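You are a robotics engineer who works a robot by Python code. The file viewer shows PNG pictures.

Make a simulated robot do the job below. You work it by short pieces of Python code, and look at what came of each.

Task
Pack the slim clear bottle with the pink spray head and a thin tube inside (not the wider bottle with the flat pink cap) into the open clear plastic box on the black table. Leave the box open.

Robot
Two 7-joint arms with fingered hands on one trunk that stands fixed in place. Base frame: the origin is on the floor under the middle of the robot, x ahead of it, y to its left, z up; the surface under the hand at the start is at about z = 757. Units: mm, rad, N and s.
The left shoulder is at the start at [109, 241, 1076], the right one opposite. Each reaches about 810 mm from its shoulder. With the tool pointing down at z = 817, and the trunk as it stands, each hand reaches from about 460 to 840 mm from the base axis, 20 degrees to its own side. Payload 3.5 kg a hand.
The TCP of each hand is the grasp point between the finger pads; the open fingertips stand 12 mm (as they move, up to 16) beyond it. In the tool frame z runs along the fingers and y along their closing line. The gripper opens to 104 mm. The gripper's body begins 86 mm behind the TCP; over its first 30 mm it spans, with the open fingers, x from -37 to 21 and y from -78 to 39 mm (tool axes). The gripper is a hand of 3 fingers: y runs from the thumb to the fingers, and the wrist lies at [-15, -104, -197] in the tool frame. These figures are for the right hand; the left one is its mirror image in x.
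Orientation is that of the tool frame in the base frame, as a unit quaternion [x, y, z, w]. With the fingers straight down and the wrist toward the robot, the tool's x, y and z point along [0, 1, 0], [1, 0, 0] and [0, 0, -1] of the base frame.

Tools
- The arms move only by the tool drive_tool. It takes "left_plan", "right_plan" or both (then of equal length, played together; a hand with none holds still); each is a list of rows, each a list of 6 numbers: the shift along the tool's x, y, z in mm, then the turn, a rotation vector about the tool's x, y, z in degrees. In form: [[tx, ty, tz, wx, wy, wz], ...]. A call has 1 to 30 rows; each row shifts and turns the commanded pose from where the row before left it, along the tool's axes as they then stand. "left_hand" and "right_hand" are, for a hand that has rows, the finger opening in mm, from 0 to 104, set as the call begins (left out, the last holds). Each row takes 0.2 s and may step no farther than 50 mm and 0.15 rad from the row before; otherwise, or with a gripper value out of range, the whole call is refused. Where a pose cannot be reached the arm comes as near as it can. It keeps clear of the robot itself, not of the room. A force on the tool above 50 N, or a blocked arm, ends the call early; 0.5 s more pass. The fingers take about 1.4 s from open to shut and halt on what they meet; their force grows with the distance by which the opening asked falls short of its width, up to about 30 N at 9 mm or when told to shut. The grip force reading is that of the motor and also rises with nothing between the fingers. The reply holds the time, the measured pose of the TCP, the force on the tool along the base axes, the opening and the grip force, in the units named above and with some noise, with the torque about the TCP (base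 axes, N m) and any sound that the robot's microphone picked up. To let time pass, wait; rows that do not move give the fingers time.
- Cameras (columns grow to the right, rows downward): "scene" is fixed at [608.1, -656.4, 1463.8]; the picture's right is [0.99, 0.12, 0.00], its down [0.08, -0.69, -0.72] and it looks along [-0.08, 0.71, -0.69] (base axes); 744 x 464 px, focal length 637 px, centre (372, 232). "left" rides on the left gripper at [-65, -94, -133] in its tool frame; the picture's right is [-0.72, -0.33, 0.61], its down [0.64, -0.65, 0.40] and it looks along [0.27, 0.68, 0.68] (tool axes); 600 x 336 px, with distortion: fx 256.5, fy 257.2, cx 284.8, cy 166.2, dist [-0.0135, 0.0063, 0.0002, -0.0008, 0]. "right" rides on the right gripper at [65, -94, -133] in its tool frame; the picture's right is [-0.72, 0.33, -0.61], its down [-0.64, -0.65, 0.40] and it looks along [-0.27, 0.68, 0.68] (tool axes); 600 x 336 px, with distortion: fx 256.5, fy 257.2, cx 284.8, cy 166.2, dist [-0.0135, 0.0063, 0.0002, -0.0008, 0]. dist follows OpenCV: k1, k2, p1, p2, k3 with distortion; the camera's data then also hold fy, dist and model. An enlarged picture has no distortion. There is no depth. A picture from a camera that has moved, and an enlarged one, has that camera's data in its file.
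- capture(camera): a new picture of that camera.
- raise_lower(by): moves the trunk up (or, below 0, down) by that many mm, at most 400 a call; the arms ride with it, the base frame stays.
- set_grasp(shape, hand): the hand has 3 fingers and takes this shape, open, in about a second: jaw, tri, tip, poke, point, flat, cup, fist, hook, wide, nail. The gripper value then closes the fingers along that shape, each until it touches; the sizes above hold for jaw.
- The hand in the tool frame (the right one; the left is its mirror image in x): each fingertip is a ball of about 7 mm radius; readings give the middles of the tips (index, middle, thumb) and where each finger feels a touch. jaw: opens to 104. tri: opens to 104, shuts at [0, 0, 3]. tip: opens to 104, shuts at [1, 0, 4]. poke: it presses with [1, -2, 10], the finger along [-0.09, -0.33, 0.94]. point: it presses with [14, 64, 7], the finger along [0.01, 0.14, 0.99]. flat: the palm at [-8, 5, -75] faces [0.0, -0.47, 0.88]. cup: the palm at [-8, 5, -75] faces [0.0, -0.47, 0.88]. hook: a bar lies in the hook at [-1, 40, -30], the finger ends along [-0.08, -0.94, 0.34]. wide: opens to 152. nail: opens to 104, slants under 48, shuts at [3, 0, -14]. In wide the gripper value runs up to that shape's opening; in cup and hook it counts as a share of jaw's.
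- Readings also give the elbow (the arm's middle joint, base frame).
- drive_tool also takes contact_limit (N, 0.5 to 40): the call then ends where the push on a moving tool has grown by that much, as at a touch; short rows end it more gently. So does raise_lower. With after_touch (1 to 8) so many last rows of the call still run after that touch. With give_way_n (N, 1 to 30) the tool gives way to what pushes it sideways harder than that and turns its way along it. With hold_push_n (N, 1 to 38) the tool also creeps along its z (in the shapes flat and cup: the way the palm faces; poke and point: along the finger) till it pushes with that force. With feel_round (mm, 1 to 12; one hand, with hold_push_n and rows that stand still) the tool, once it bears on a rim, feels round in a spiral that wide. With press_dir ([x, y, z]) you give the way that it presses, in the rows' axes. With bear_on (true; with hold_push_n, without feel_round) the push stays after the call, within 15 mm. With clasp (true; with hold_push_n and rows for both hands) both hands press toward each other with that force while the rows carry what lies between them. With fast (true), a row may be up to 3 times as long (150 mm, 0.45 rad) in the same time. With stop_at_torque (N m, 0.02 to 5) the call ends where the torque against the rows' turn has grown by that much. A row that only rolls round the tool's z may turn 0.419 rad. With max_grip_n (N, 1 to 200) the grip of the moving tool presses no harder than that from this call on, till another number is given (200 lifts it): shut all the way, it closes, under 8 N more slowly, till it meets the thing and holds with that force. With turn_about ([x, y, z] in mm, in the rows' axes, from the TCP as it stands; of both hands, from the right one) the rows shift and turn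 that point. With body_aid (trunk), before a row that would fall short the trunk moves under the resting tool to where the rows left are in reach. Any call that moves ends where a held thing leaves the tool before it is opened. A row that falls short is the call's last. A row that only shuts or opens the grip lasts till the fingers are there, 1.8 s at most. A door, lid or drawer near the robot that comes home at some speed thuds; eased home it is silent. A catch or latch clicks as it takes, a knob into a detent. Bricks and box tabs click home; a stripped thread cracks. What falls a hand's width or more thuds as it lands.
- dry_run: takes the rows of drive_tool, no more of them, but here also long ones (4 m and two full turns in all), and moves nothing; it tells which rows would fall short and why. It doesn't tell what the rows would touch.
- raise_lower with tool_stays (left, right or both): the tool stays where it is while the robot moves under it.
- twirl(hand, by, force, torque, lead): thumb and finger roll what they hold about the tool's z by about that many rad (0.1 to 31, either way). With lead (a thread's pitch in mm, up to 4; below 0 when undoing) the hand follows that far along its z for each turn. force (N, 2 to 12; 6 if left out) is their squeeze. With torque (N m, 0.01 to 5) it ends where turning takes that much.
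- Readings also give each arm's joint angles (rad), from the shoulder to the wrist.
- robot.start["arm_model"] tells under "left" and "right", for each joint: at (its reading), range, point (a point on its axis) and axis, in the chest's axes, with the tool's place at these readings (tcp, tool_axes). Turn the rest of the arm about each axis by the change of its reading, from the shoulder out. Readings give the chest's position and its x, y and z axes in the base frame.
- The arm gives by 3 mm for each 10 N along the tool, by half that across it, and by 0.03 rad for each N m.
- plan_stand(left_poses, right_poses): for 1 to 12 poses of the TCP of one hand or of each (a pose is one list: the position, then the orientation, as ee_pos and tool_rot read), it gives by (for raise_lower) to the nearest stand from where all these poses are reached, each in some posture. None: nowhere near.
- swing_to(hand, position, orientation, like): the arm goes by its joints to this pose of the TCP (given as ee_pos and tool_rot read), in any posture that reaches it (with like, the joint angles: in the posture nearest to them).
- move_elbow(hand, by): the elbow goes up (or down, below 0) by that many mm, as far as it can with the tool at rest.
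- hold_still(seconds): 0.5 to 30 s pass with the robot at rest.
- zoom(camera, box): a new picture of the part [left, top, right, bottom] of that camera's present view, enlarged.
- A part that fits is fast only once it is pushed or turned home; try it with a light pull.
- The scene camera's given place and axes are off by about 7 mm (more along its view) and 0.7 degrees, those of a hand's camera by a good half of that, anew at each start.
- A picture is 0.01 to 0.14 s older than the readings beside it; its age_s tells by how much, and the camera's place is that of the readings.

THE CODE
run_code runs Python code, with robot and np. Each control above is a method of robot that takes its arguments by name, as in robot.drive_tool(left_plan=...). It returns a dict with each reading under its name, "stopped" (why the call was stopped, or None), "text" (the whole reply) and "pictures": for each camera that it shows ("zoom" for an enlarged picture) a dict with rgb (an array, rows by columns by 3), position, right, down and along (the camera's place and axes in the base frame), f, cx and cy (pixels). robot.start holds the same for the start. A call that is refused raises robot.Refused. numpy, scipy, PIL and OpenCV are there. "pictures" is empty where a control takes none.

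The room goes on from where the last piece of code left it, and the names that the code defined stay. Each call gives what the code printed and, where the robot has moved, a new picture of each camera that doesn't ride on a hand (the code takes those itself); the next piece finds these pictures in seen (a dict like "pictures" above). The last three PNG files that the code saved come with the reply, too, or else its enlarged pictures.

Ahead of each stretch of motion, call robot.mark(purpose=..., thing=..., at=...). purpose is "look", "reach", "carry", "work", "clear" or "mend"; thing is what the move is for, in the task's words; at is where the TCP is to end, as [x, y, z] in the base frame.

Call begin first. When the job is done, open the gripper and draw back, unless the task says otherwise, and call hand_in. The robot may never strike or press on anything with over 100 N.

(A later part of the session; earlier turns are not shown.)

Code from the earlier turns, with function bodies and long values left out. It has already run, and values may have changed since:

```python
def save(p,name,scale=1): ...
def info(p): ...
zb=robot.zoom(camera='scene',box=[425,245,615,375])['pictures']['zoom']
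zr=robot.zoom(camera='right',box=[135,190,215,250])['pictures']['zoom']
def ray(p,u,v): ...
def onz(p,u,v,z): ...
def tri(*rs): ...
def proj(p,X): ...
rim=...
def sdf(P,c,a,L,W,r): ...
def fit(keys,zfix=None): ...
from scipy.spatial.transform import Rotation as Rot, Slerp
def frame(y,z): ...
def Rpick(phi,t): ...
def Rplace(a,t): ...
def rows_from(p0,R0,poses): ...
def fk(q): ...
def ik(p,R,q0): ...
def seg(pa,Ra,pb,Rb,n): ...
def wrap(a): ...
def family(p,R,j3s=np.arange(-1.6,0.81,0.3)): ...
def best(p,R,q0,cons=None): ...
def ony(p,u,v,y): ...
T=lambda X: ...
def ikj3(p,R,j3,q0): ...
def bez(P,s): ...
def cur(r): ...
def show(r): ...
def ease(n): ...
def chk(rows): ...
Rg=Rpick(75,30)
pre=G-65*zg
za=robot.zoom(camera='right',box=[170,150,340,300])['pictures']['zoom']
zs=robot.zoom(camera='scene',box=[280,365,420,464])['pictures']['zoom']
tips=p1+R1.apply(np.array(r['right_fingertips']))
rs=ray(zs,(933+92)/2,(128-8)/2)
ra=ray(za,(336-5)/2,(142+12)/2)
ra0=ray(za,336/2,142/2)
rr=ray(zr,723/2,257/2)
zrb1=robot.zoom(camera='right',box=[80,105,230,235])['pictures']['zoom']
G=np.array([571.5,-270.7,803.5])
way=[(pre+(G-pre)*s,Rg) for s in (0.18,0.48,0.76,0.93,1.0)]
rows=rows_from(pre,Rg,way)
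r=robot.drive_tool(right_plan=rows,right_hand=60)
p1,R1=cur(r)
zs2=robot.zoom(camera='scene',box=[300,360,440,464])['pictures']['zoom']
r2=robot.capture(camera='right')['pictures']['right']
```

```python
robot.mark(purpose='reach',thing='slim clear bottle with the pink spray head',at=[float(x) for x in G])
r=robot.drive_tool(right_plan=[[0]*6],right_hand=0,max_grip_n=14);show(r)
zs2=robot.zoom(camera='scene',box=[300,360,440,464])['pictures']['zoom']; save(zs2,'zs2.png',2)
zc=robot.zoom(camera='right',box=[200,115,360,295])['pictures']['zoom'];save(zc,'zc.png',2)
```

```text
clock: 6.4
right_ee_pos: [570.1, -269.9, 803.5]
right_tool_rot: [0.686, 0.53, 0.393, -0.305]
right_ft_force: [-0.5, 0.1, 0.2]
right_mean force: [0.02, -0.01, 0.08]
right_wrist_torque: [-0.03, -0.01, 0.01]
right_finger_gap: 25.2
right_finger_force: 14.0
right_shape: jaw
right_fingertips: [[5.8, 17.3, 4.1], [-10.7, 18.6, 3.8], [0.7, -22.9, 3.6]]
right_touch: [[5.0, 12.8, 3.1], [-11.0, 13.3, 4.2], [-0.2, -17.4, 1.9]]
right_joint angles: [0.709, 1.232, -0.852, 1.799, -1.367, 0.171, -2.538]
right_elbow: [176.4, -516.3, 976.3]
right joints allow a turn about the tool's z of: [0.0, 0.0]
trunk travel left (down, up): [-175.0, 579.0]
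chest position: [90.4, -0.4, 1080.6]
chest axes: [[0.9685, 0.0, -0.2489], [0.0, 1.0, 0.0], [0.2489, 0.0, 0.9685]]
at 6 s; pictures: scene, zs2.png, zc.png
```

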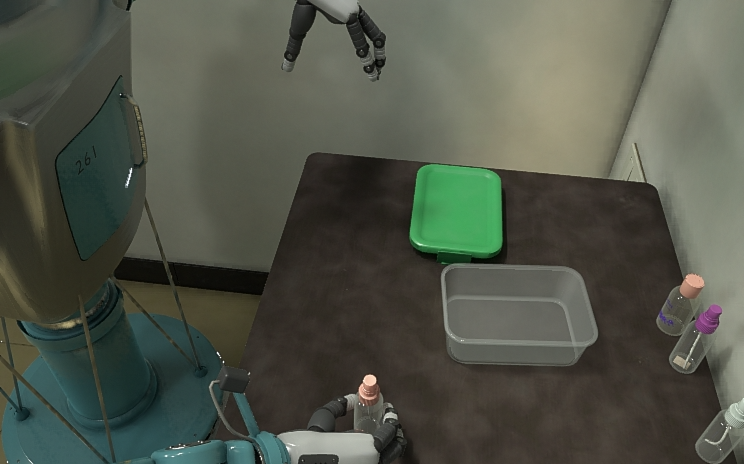

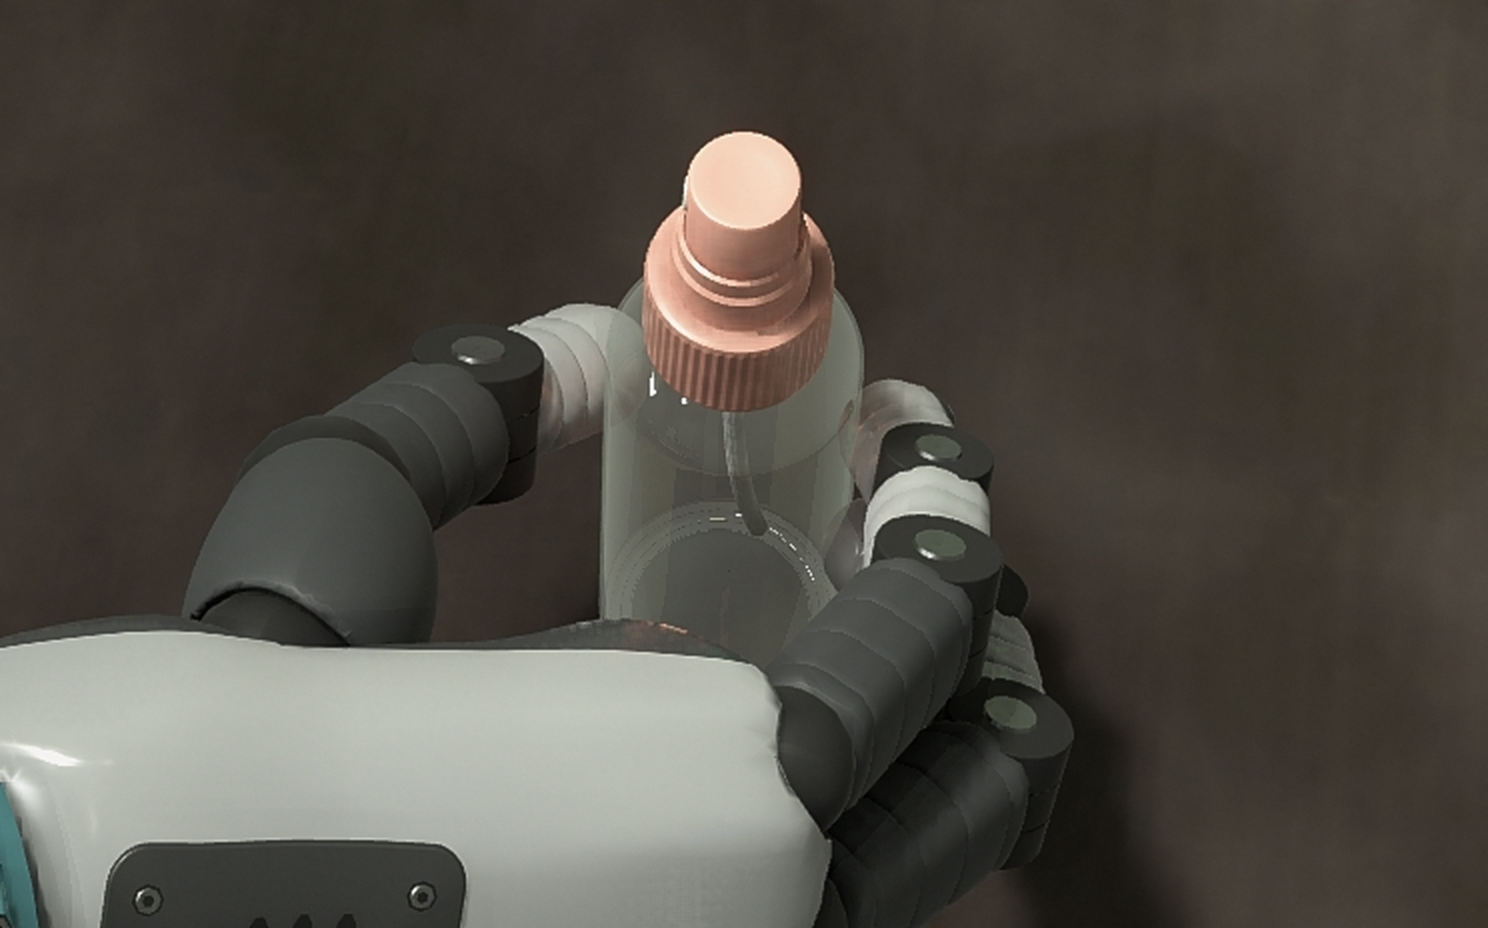

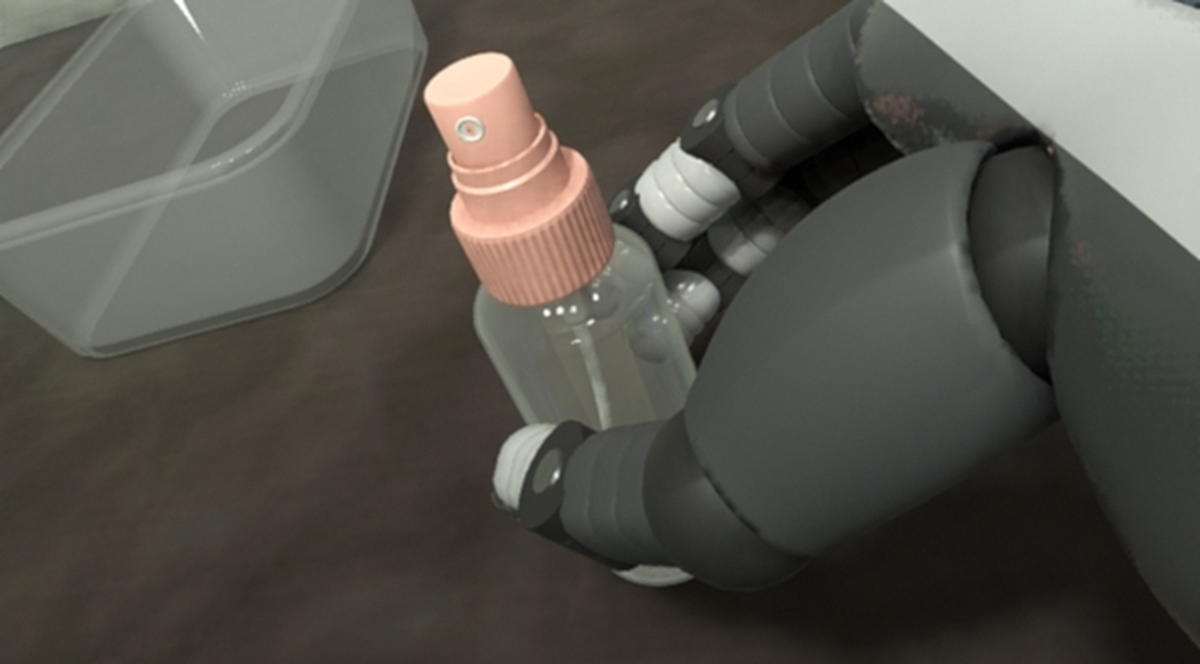

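```python
def corr(p,du,dv,f0):  # shift in px at focal f0
    q=dict(p);q['cx']=p['cx']-du*p['f']/f0;q['cy']=p['cy']-dv*p['f']/f0;return q
cs=lambda p:corr(p,46,-4,zs['f'])
rim['s2']=(cs(zb),rim['s'][1])
rim['r1']=(zrb1,[(272,487),(320,405),(420,288),(525,167),(585,126),(700,87),(780,62),(850,42),(858,85),(790,220),(715,352),(640,407),(480,456),(320,507)])
for ks in (['r','r1'],['r','r1','l'],['s2','r1','r','l'],['s2','r1']): print(ks,fit(ks))
print(fit(['s2'],817))
pg,Rm=cur(r)
def ontool(p,u,v,x):
    o,d=ray(p,u/2,v/2);o=Rm.inv().apply(o-pg);d=Rm.inv().apply(d);return (o+d*(x-o[0])/d[0]).round()
q=cs(zs2)
for nm,u,v,x in [('idx tip',895,425,6),('idx dip',992,465,13),('idx pip',1002,570,19),('mid dip',1027,590,-8),('mid pip',1073,735,-10),('mid pip low',1040,850,-26),('th ip',414,345,8),('th mcp',240,470,6),('th base',186,610,8)]:
    print(nm,ontool(q,u,v,x))
top=tri(ray(q,744/2,180/2),ray(corr(zc,-2.5,6,za['f']),470/2,80/2));print(top,Rm.inv().apply(top[0]-pg))
# inner rim and floor in box axes
def inbox(P,c=np.array([743,-100]),a=0.1): 
    d=P[:2]-c;return np.array([d[0]*np.cos(a)+d[1]*np.sin(a),-d[0]*np.sin(a)+d[1]*np.cos(a)]).round()
print('inner rim',[inbox(onz(cs(zb),u/2,v/2,817)) for u,v in [(700,158),(700,678),(218,400),(1215,400)]])
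print('floor',[inbox(onz(cs(zb),u/2,v/2,759)) for u,v in [(650,395),(650,830),(1100,600),(232,560)]])
```

```text
['r', 'r1'] (array([742.25, -99.91,   0.11, 195.23, 134.18,  26.59, 817.82]), np.float64(1.93))
['r', 'r1', 'l'] (array([742.38, -99.39,   0.11, 195.62, 133.73,  26.23, 817.57]), np.float64(1.7))
['s2', 'r1', 'r', 'l'] (array([743.68, -99.12,   0.1 , 195.26, 134.45,  25.79, 817.1 ]), np.float64(1.82))
['s2', 'r1'] (array([745.  , -98.31,   0.1 , 196.28, 137.74,  27.45, 816.66]), np.float64(1.74))
(array([745.69, -98.8 ,   0.08, 193.39, 136.28,  26.63, 820.  ]), np.float64(0.35))
idx tip [ 6. 19.  7.]
idx dip [13. 34. -6.]
idx pip [ 19.  43. -39.]
mid dip [-8. 41.  3.]
mid pip [-10.  54. -21.]
mid pip low [-26.  54. -23.]
th ip [  8. -40. -16.]
th mcp [  6. -49. -54.]
th base [  8. -42. -88.]
(array([ 571.1, -271.3,  868. ]), [np.float64(0.4), np.float64(0.4)]) [ 55.13   1.2  -33.5 ]
inner rim [array([ 9., 64.]), array([-10., -59.]), array([-89.,   2.]), array([95.,  5.])]
floor [array([ 7., 53.]), array([ -8., -51.]), array([86.,  3.]), array([-80.,  10.])]
at 6 s; pictures: none, as the robot has not moved
```

```python
Rp=Rplace(0.1,32); PL=np.array([740,-100.,776]); Bv=PL+[0,0,92]
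rv=(Rg.inv()*Rp).as_rotvec();ang=np.linalg.norm(rv);ax=-rv/ang;L=2*np.pi-ang
print(np.degrees(L),ax,Rg.apply(ax))
w=np.ones(30);w[0]=w[-1]=0.4;w[1]=w[-2]=0.8;ss=np.cumsum(w)/w.sum()
def cpos(s):
    p=bez([G,G+[0,0,60],G+[40,40,0],Bv+[-20,-20,0],Bv],s)
    p[2]=G[2]+(Bv[2]-G[2])*(1-np.exp(-s/0.11))/(1-np.exp(-1/0.11))+45*np.sin(np.pi*s)**1.2
    return p
car=[(cpos(s),Rg*Rot.from_rotvec(ax*L*s)) for s in ss]
rows=rows_from(G,Rg,car);chk(rows)
hp=np.array([[65,-94,-133],[-10,52,-30],[0,-50,-55],[-37,-30,-100],[55,0,-33],[-40,0,25.]])
q=np.array(r['right_joint angles'])
for i,((p,R),s) in enumerate(zip(car,ss)):
    q=ikj3(p,R,-0.85-0.25*s,q)
    if i%2==1 or i==0: print(i,p.round(),q,'axis',R.apply([.85,0,-.53]),(p+R.apply(hp))[:,2].round(),fk(q)[2][5].round())
print(robot.dry_run(right_plan=rows)['text'])
print(robot.dry_run(right_plan=rows_from(G,Rg,car[1::2]+[(PL,Rp),(PL+[0,0,100],Rp)]))['text'])
```

```text
226.50809164669397 [-0.22  0.44  0.87] [ 0.6   0.51 -0.62]
30 rows; max 16.3 7.98
0 [ 572. -271.  812.] [ 0.71  1.26 -0.85  1.83 -1.57  0.16 -2.26] axis [ 0.02 -0.07  1.  ] [936. 816. 840. 829. 876. 765.] [ 422. -414.  897.]
1 [ 572. -270.  828.] [ 0.73  1.29 -0.86  1.89 -1.93  0.18 -1.76] axis [ 0.07 -0.14  0.99] [955. 826. 858. 842. 892. 781.] [ 417. -408.  912.]
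3 [ 575. -268.  857.] [ 0.79  1.33 -0.88  2.01 -2.35  0.31 -1.02] axis [ 0.16 -0.32  0.94] [989. 843. 891. 867. 918. 813.] [ 409. -392.  942.]
5 [ 580. -262.  877.] [ 0.87  1.33 -0.9   2.09 -2.42  0.48 -0.64] axis [ 0.22 -0.5   0.84] [1012.  851.  916.  887.  932.  838.] [ 407. -372.  967.]
7 [ 588. -254.  892.] [ 0.96  1.29 -0.91  2.14 -2.4   0.67 -0.36] axis [ 0.23 -0.67  0.71] [1027.  855.  936.  905.  937.  858.] [ 410. -348.  989.]
9 [ 599. -243.  902.] [ 1.06  1.21 -0.93  2.15 -2.34  0.86 -0.11] axis [ 0.19 -0.81  0.56] [1036.  859.  951.  921.  938.  875.] [ 420. -324. 1010.]
11 [ 611. -230.  908.] [ 1.16  1.1  -0.95  2.12 -2.28  1.03  0.13] axis [ 0.11 -0.92  0.39] [1039.  862.  963.  938.  934.  890.] [ 436. -299. 1029.]
13 [ 626. -215.  912.] [ 1.25  0.99 -0.97  2.05 -2.21  1.16  0.37] axis [-0.01 -0.98  0.23] [1037.  865.  970.  953.  926.  901.] [ 458. -276. 1046.]
15 [ 643. -199.  912.] [ 1.32  0.87 -0.98  1.95 -2.13  1.24  0.59] axis [-0.16 -0.99  0.08] [1031.  869.  974.  967.  917.  909.] [ 484. -254. 1060.]
17 [ 660. -181.  910.] [ 1.39  0.76 -1.    1.81 -2.06  1.28  0.8 ] axis [-0.33 -0.94 -0.05] [1021.  874.  973.  977.  906.  912.] [ 514. -236. 1070.]
19 [ 678. -163.  905.] [ 1.44  0.66 -1.02  1.65 -1.98  1.28  0.99] axis [-0.5  -0.86 -0.14] [1008.  879.  968.  985.  895.  912.] [ 545. -221. 1076.]
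21 [ 695. -146.  898.] [ 1.49  0.57 -1.04  1.48 -1.89  1.25  1.16] axis [-0.66 -0.73 -0.19] [993. 884. 959. 989. 885. 907.] [ 577. -211. 1076.]
23 [ 711. -129.  890.] [ 1.52  0.48 -1.05  1.3  -1.8   1.2   1.31] axis [-0.8  -0.57 -0.2 ] [978. 888. 948. 989. 876. 899.] [ 606. -205. 1072.]
25 [ 725. -115.  881.] [ 1.55  0.41 -1.07  1.11 -1.69  1.14  1.44] axis [-0.91 -0.39 -0.15] [964. 893. 935. 985. 870. 888.] [ 632. -204. 1063.]
27 [ 736. -104.  872.] [ 1.57  0.35 -1.09  0.95 -1.57  1.07  1.55] axis [-0.98 -0.21 -0.07] [951. 896. 922. 977. 866. 875.] [ 651. -208. 1051.]
29 [ 740. -100.  868.] [ 1.58  0.32 -1.1   0.87 -1.5   1.04  1.63] axis [-1.  -0.1 -0. ] [946. 899. 915. 972. 867. 868.] [ 659. -213. 1043.]
every row is in reach
right fingertips at the last pose, as now bent (base frame): [[735.0, -83.0, 861.0], [749.0, -79.0, 870.0], [742.0, -122.0, 865.0]]
every row is in reach
right fingertips at the last pose, as now bent (base frame): [[734.0, -82.0, 869.0], [749.0, -79.0, 878.0], [742.0, -122.0, 873.0]]
at 6 s; pictures: scene
```

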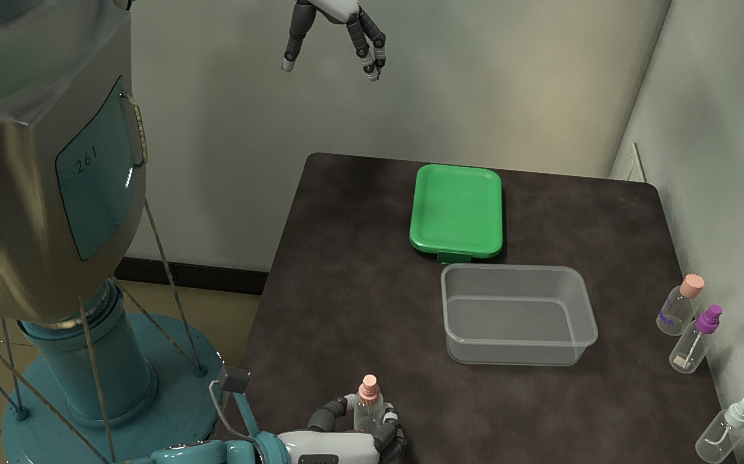

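```python
robot.mark(purpose='carry',thing='slim clear bottle with the pink spray head',at=[float(x) for x in PL])
r=robot.drive_tool(right_plan=rows);show(r)
p1,R1=cur(r);print(p1-Bv,np.degrees((R1.inv()*Rp).as_rotvec()))
zs3=robot.zoom(camera='scene',box=[400,200,640,380])['pictures']['zoom']; save(zs3,'zs3.png',2)
r3=robot.capture(camera='right')['pictures']['right'];save(r3,'r3.png',2)
zc3=robot.zoom(camera='right',box=[200,115,360,295])['pictures']['zoom'];save(zc3,'zc3.png',2)
```

```text
clock: 12.8
right_ee_pos: [739.1, -99.9, 870.1]
right_tool_rot: [-0.051, 0.96, 0.014, 0.276]
right_ft_force: [1.0, -0.5, -0.1]
right_wrist_torque: [-0.04, 0.02, 0.02]
right_finger_gap: 25.1
right_finger_force: 14.1
right_shape: jaw
right_fingertips: [[5.8, 17.3, 4.1], [-12.1, 19.0, 3.0], [-0.9, -22.9, 3.6]]
right_touch: [[5.6, 12.4, 1.9], [-11.0, 13.7, 5.2], [-1.2, -18.4, 1.8]]
right_joint angles: [1.375, 0.101, -0.361, 0.869, -2.149, 1.351, 1.539]
right_elbow: [389.3, -262.0, 967.9]
right joints allow a turn about the tool's z of: [1.047, -0.349]
trunk travel left (down, up): [-175.0, 579.0]
chest position: [90.5, -0.5, 1080.4]
chest axes: [[0.9685, 0.0, -0.2492], [0.0, 1.0, 0.0001], [0.2492, -0.0001, 0.9685]]
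[-0.9  0.1  2.1] [0.11 0.08 0.32]
at 13 s; pictures: scene, zs3.png, r3.png, zc3.png
```

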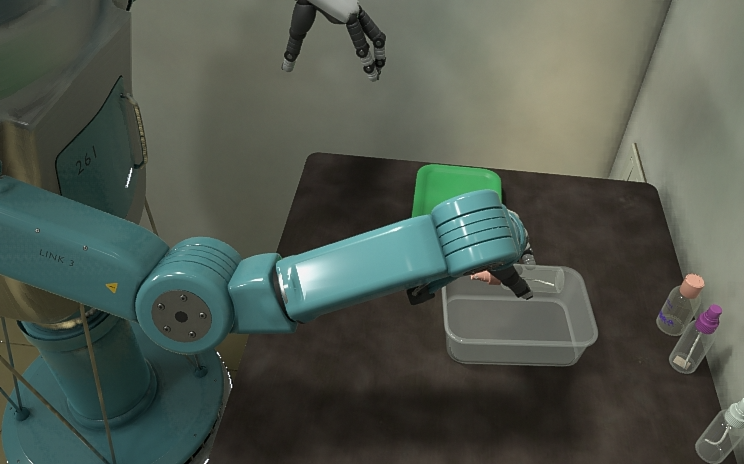

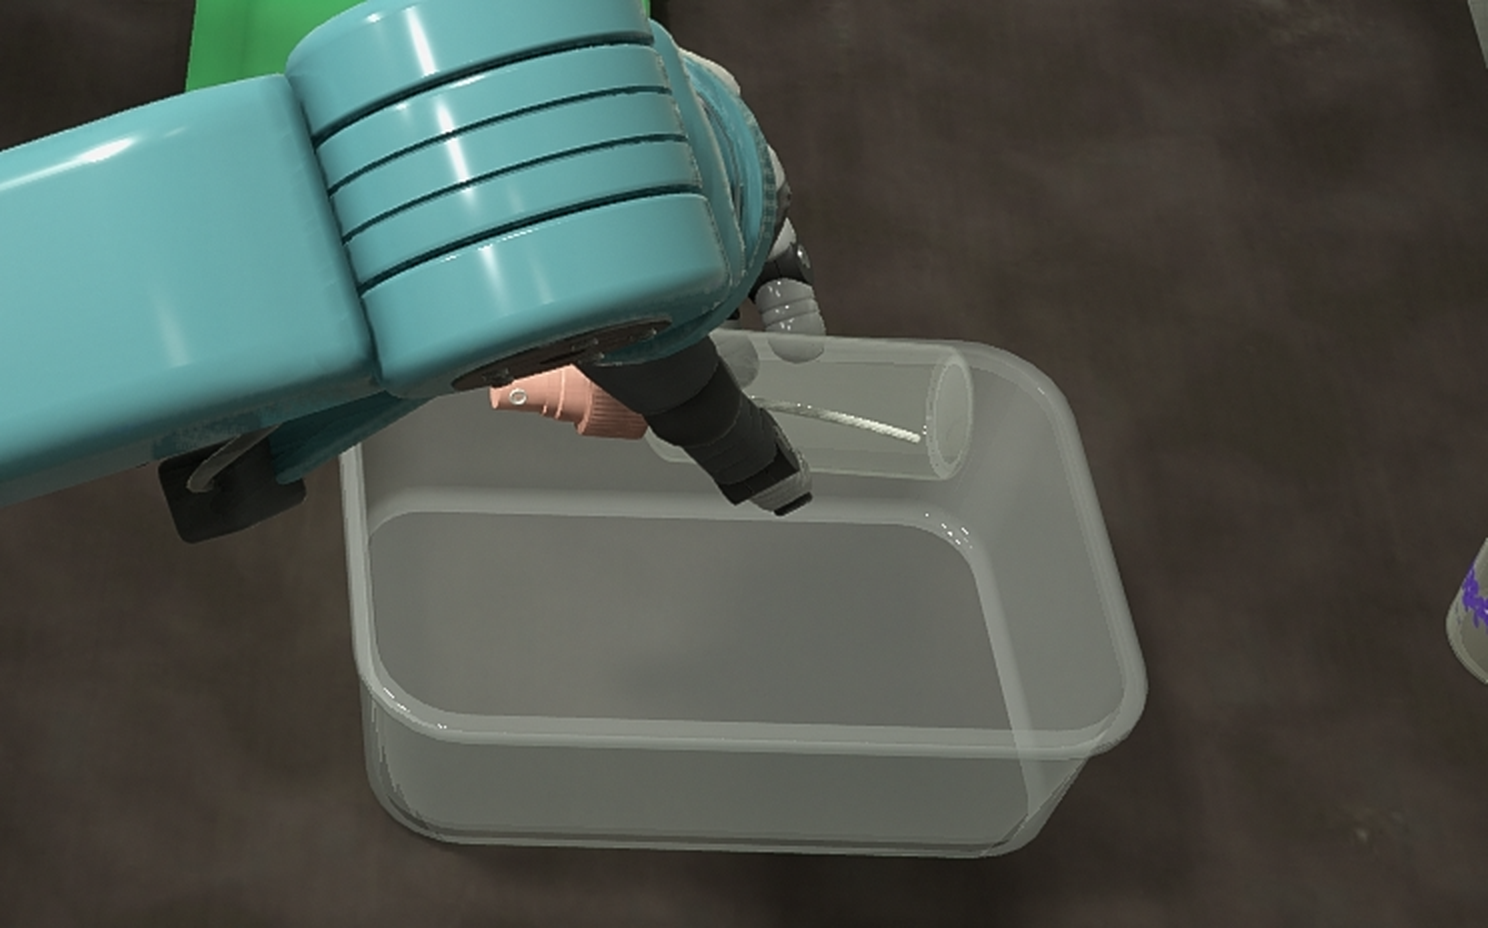

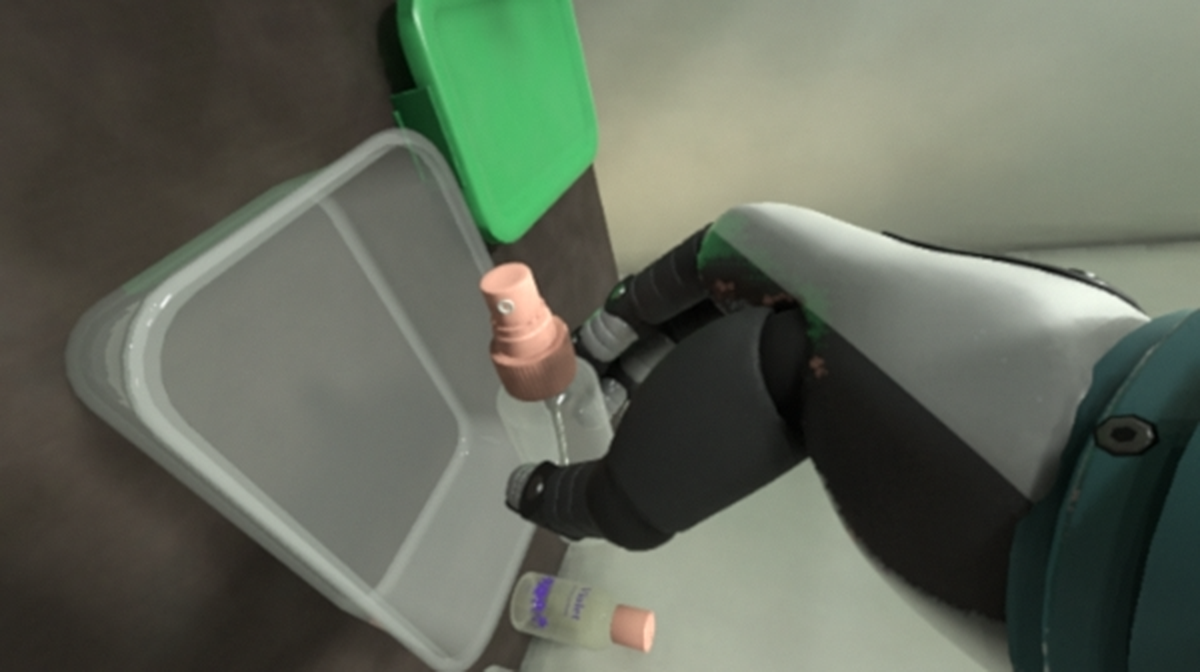

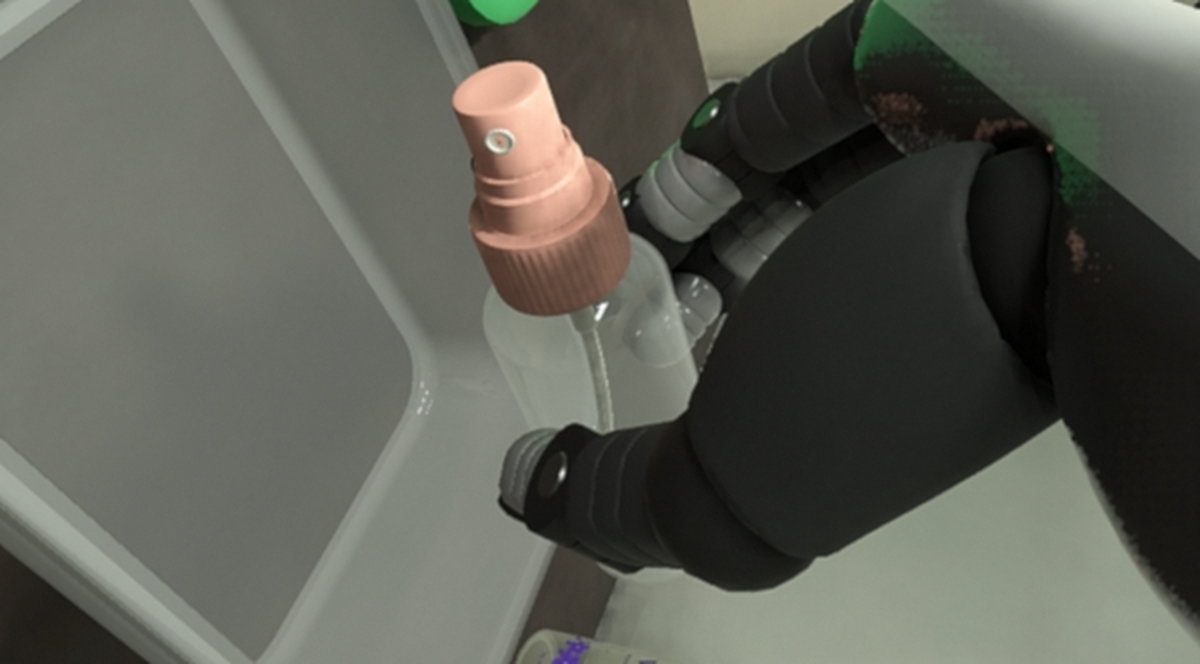

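```python
ch=lambda p:corr(p,-2.5,6,za['f'])
noz=tri(ray(cs(zs3),517/2,397/2),ray(ch(zc3),499/2,141/2));print('nozzle',noz,R1.inv().apply(noz[0]-p1))
o,d=ray(ch(zc3),500/2,88/2)
for t in np.arange(110,160,4):
    X=o+d*t;Y=R1.inv().apply(X-p1);print(t,X.round(1),Y.round(1),np.linalg.norm(Y).round(1),(2*proj(cs(zs3),X)).round())
for y in (-100,-97,-94): print('base',y,ony(cs(zs3),950/2,413/2,y))
rim['r3']=(r3,[(400,127),(360,145),(280,198),(200,254),(140,303),(122,360),(140,430),(230,510),(330,582),(400,642),(490,630),(520,575),(480,225),(445,160)])
print(fit(['r3','r1','r','l']),fit(['r3','s2']))
tips=p1+R1.apply(np.array(r['right_fingertips']))
for t in tips: print(2*proj(cs(zs3),t))
print(robot.dry_run(right_plan=rows_from(Bv,Rp,seg(Bv,Rp,PL-[0,0,4],Rp,6)))['text'])
```

```text
nozzle (array([ 686.1, -110.2,  872.6]), [np.float64(0.6), np.float64(0.6)]) [ 44.26  -4.65 -30.68]
110 [ 669.  -125.4  887.5] [ 52.1 -17.9 -53.2] 76.6 [452. 393.]
114 [ 670.6 -122.4  885.3] [ 51.7 -15.1 -50.3] 73.7 [457. 391.]
118 [ 672.2 -119.4  883.2] [ 51.2 -12.4 -47.5] 70.9 [463. 388.]
122 [ 673.8 -116.4  881. ] [ 50.7  -9.6 -44.7] 68.3 [469. 386.]
126 [ 675.4 -113.5  878.9] [ 50.3  -6.8 -41.9] 65.8 [475. 383.]
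130 [ 676.9 -110.5  876.7] [ 49.8  -4.  -39. ] 63.4 [480. 381.]
134 [ 678.5 -107.5  874.6] [ 49.3  -1.2 -36.2] 61.2 [486. 378.]
138 [ 680.1 -104.6  872.4] [ 48.9   1.6 -33.4] 59.2 [491. 376.]
142 [ 681.7 -101.6  870.2] [ 48.4   4.4 -30.5] 57.4 [497. 374.]
146 [683.3 -98.6 868.1] [ 48.    7.2 -27.7] 55.8 [502. 371.]
150 [684.9 -95.7 865.9] [ 47.5   9.9 -24.9] 54.5 [508. 369.]
154 [686.5 -92.7 863.8] [ 47.   12.7 -22. ] 53.5 [513. 366.]
158 [688.1 -89.7 861.6] [ 46.6  15.5 -19.2] 52.7 [518. 364.]
base -100 [ 790.84 -100.    868.41]
base -97 [791.83 -97.   865.2 ]
base -94 [792.81 -94.   861.99]
(array([742.5 , -98.57,   0.1 , 194.97, 133.45,  26.25, 817.62]), np.float64(2.1)) (array([745.49, -95.86,   0.08, 195.85, 136.03,  26.87, 815.27]), np.float64(1.8))
[707.55 355.28]
[772.71 321.9 ]
[759.67 467.91]
every row is in reach
right fingertips at the last pose, as now bent (base frame): [[735.0, -83.0, 765.0], [750.0, -79.0, 775.0], [744.0, -122.0, 770.0]]
at 13 s; pictures: scene
```

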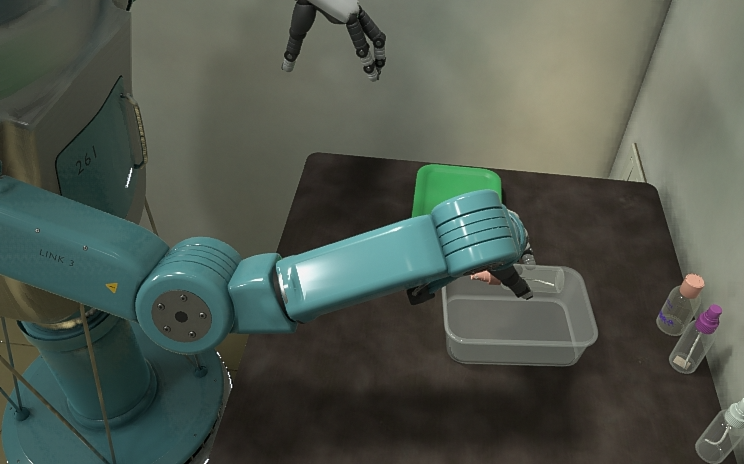

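```python
Rp2=Rplace(0.1,34.5); N=np.array([740,-99.5,786.])
sl=Slerp([0,1],Rot.concatenate([Rp,Rp2]))
way=[(Bv+(N-Bv)*s,sl(s)) for s in (0.1,0.3,0.53,0.74,0.9,1.0)]
rows=rows_from(Bv,Rp,way);chk(rows)
robot.mark(purpose='carry',thing='slim clear bottle with the pink spray head',at=[740,-99.5,776])
r=robot.drive_tool(right_plan=rows);show(r)
if r['stopped'] is None and np.linalg.norm(r['right_ft_force'])<3:
    rows=rows_from(N,Rp2,[(N-[0,0,2.0*k],Rp2) for k in range(1,9)])
    r=robot.drive_tool(right_plan=rows,contact_limit=2.5);show(r)
zs4=robot.zoom(camera='scene',box=[400,230,640,380])['pictures']['zoom']; save(zs4,'zs4.png',2)
r4=robot.capture(camera='right')['pictures']['right'];save(r4,'r4.png',2)
zl4=robot.zoom(camera='left',box=[330,0,480,115])['pictures']['zoom']; save(zl4,'zl4.png',2)
```

```text
6 rows; max 18.9 0.58
clock: 14.4
right_ee_pos: [739.0, -99.8, 788.0]
right_tool_rot: [-0.047, 0.954, 0.014, 0.295]
right_ft_force: [-0.1, -0.4, -0.2]
right_wrist_torque: [0.02, 0.0, 0.02]
right_finger_gap: 25.1
right_finger_force: 14.5
right_shape: jaw
right_fingertips: [[5.8, 17.3, 4.1], [-12.4, 18.0, 4.1], [0.7, -22.7, 2.5]]
right_touch: [[4.7, 12.5, 3.9], [-10.6, 14.0, 4.8], [-1.5, -17.7, 1.3]]
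right_joint angles: [1.244, 0.099, -0.374, 0.82, -2.131, 1.182, 1.398]
right_elbow: [376.9, -262.7, 934.4]
right joints allow a turn about the tool's z of: [1.047, -0.349]
trunk travel left (down, up): [-175.0, 579.0]
chest position: [90.5, -0.4, 1080.4]
chest axes: [[0.9685, 0.0, -0.2492], [0.0, 1.0, 0.0], [0.2492, 0.0, 0.9685]]
clock: 16.5
right_ee_pos: [740.5, -98.2, 775.5]
right_tool_rot: [-0.047, 0.954, 0.014, 0.295]
right_ft_force: [0.7, 0.4, 1.0]
right_wrist_torque: [-0.01, 0.0, 0.0]
right_finger_gap: 25.2
right_finger_force: 14.2
right_shape: jaw
right_fingertips: [[5.1, 16.9, 4.5], [-11.4, 17.8, 3.9], [0.7, -22.7, 2.5]]
right_touch: [[4.9, 12.9, 3.7], [-11.6, 12.9, 5.2], [-1.2, -18.0, 1.8]]
right_joint angles: [1.241, 0.091, -0.375, 0.784, -2.124, 1.155, 1.367]
right_elbow: [374.8, -257.2, 932.0]
right joints allow a turn about the tool's z of: [1.047, -0.349]
trunk travel left (down, up): [-175.0, 579.0]
chest position: [90.4, -0.4, 1080.4]
chest axes: [[0.9685, 0.0, -0.2491], [0.0, 1.0, 0.0], [0.2491, 0.0, 0.9685]]
stopped in row 8 (right hand): the force on the tool changed by as much as was asked; the commanded pose now lies on the row's line, as far along as the tool got
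at 17 s; pictures: scene, zs4.png, r4.png, zl4.png
```

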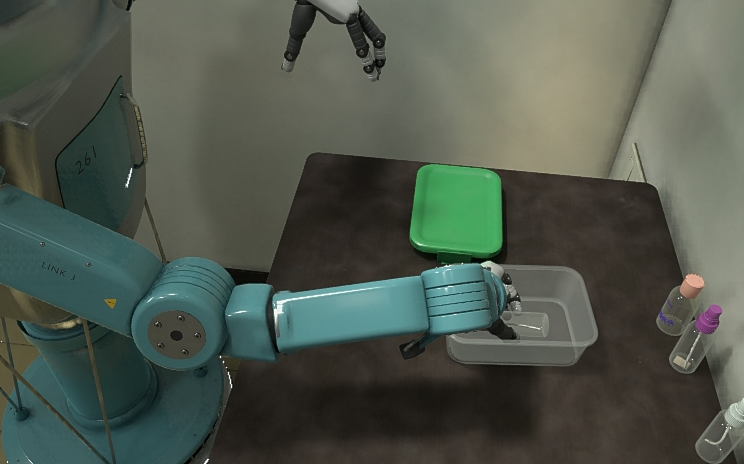

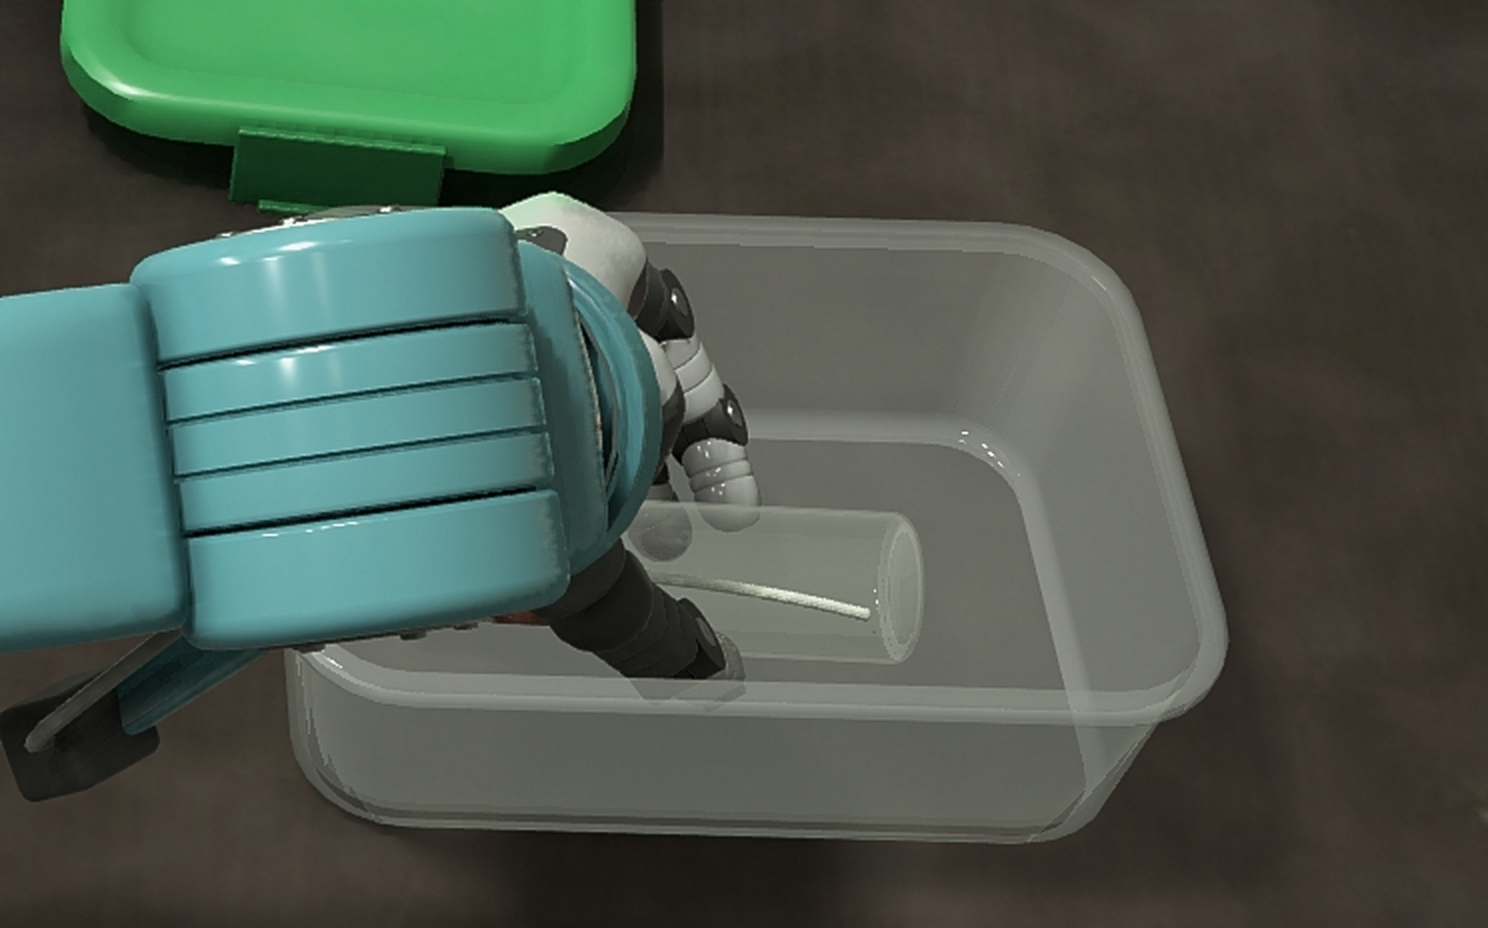

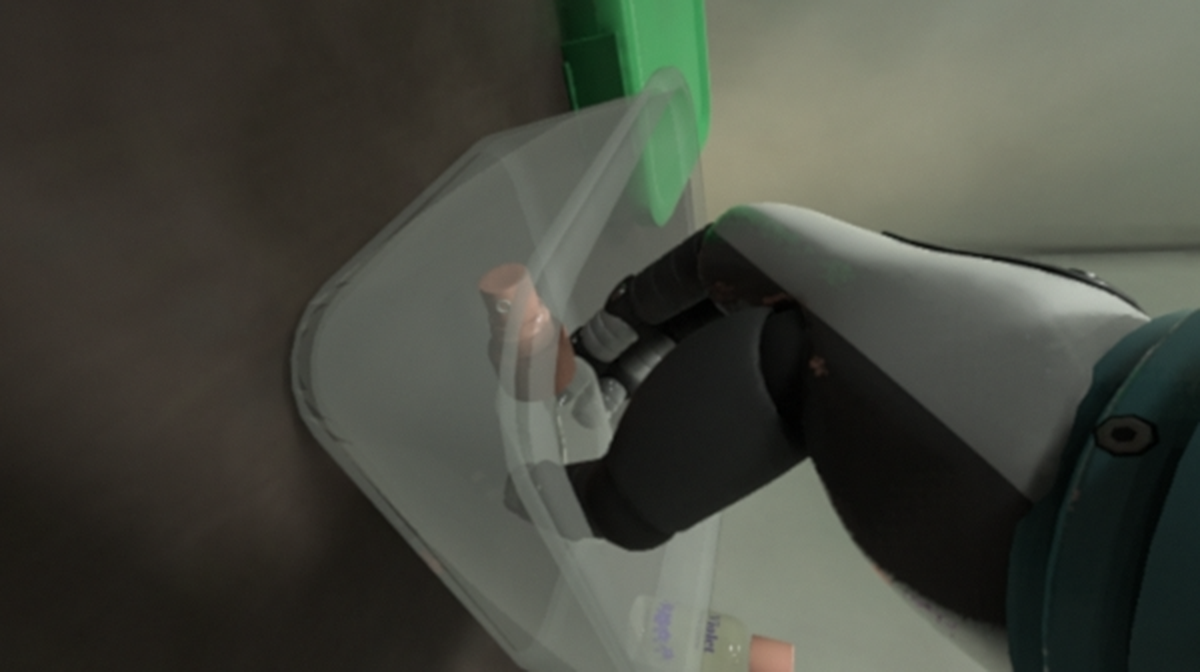

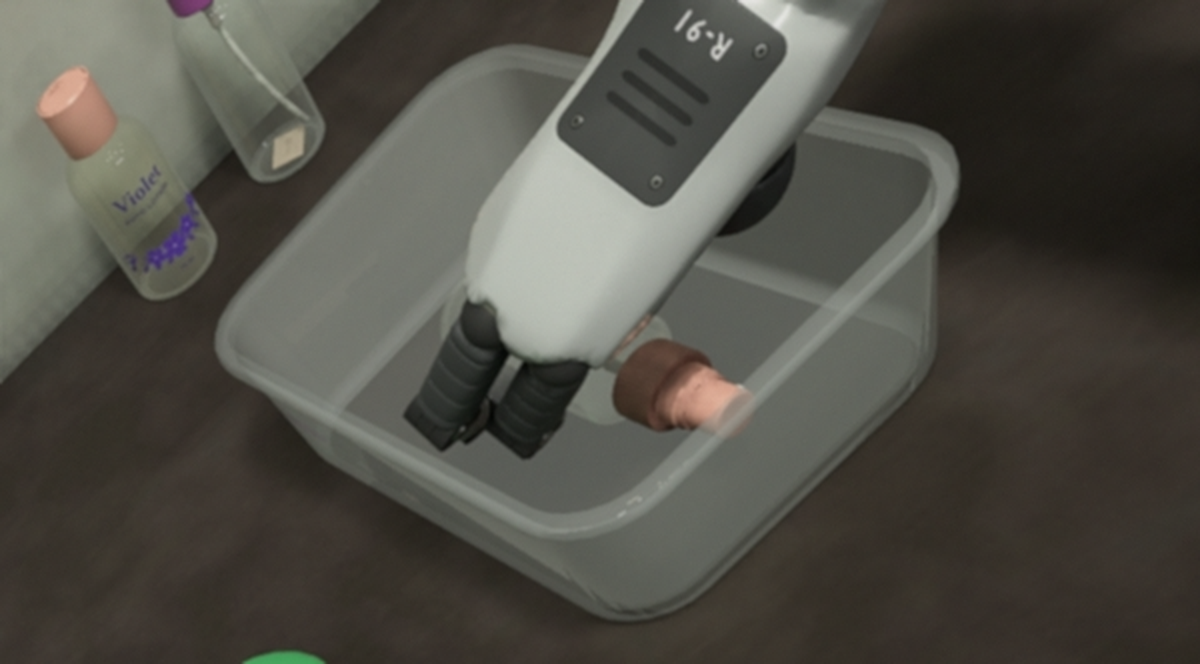

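```python
p2,R2=cur(r)
END=p2+[-75,-35,165]
robot.mark(purpose='clear',thing='slim clear bottle with the pink spray head',at=[float(x) for x in END])
r=robot.drive_tool(right_plan=[[0]*6],right_hand=44);show(r)
assert 'right_touch' not in r or not any(t for t in (r['right_touch'] or [])), 'still touching'
U=p2+[-12,-1,72]
rows=rows_from(p2,Rp2,[(bez([p2,p2+[0,0,40],U],s),Rp2) for s in (0.1,0.35,0.7,1.0)])
r=robot.drive_tool(right_plan=rows);show(r)
if r['stopped'] is None:
    rows=rows_from(U,Rp2,[(bez([U,U+[-15,-3,55],END],s),Rp2) for s in (0.15,0.38,0.62,0.84,1.0)])
    r=robot.drive_tool(right_plan=rows,right_hand=104);show(r)
zs5=robot.zoom(camera='scene',box=[425,245,615,375])['pictures']['zoom']; save(zs5,'zs5.png',2)
r5=robot.capture(camera='right')['pictures']['right'];save(r5,'r5.png',2)
zl5=robot.zoom(camera='left',box=[330,0,480,115])['pictures']['zoom']; save(zl5,'zl5.png',2)
```

```text
clock: 18.3
right_ee_pos: [740.4, -101.0, 776.6]
right_tool_rot: [-0.047, 0.954, 0.015, 0.295]
right_ft_force: [0.0, 1.0, 0.7]
right_mean force: [0.06, -0.45, 0.95]
right_wrist_torque: [0.06, 0.02, -0.01]
right_finger_gap: 46.0
right_finger_force: 0.1
right_shape: jaw
right_fingertips: [[6.6, 32.9, 4.6], [-10.9, 28.7, 3.5], [-0.2, -29.7, 2.7]]
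right_touch: [[9.5, 35.1, 11.4], [-11.4, 60.9, -34.2], -]
right_joint angles: [1.241, 0.093, -0.374, 0.784, -2.122, 1.155, 1.367]
right_elbow: [375.2, -259.2, 932.9]
right joints allow a turn about the tool's z of: [1.047, -0.349]
trunk travel left (down, up): [-175.0, 579.0]
chest position: [90.4, -0.4, 1080.4]
chest axes: [[0.9685, 0.0, -0.2491], [0.0, 1.0, 0.0], [0.2491, 0.0, 0.9685]]
Traceback (most recent call last):
  File "code20", line 5, in <module>
    assert 'right_touch' not in r or not any(t for t in (r['right_touch'] or [])), 'still touching'
           ^^^^^^^^^^^^^^^^^^^^^^^^^^^^^^^^^^^^^^^^^^^^^^^^^^^^^^^^^^^^^^^^^^^^^^
AssertionError: still touching
at 18 s; pictures: scene
```

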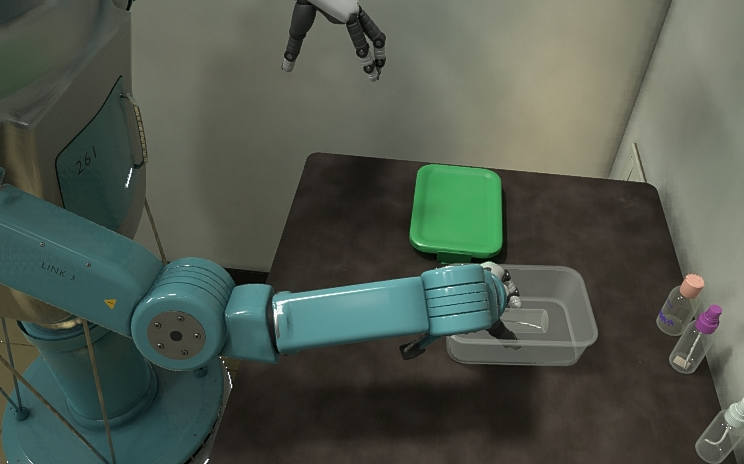

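```python
zs4=robot.zoom(camera='scene',box=[425,245,615,375])['pictures']['zoom']; save(zs4,'zs4.png',2)
r4=robot.capture(camera='right')['pictures']['right'];save(r4,'r4.png',2)
zl4=robot.zoom(camera='left',box=[330,0,480,115])['pictures']['zoom']; save(zl4,'zl4.png',2)
p3,R3=cur(r)
for t in ([9.5,35.1,11.4],[-11.4,60.9,-34.2]):
    X=p3+R3.apply(t);print(X,inbox(X))
```

```text
[735.54 -66.2  761.86] [-4. 34.]
[724.55 -41.4  811.32] [-13.  60.]
at 18 s; pictures: zs4.png, r4.png, zl4.png
```

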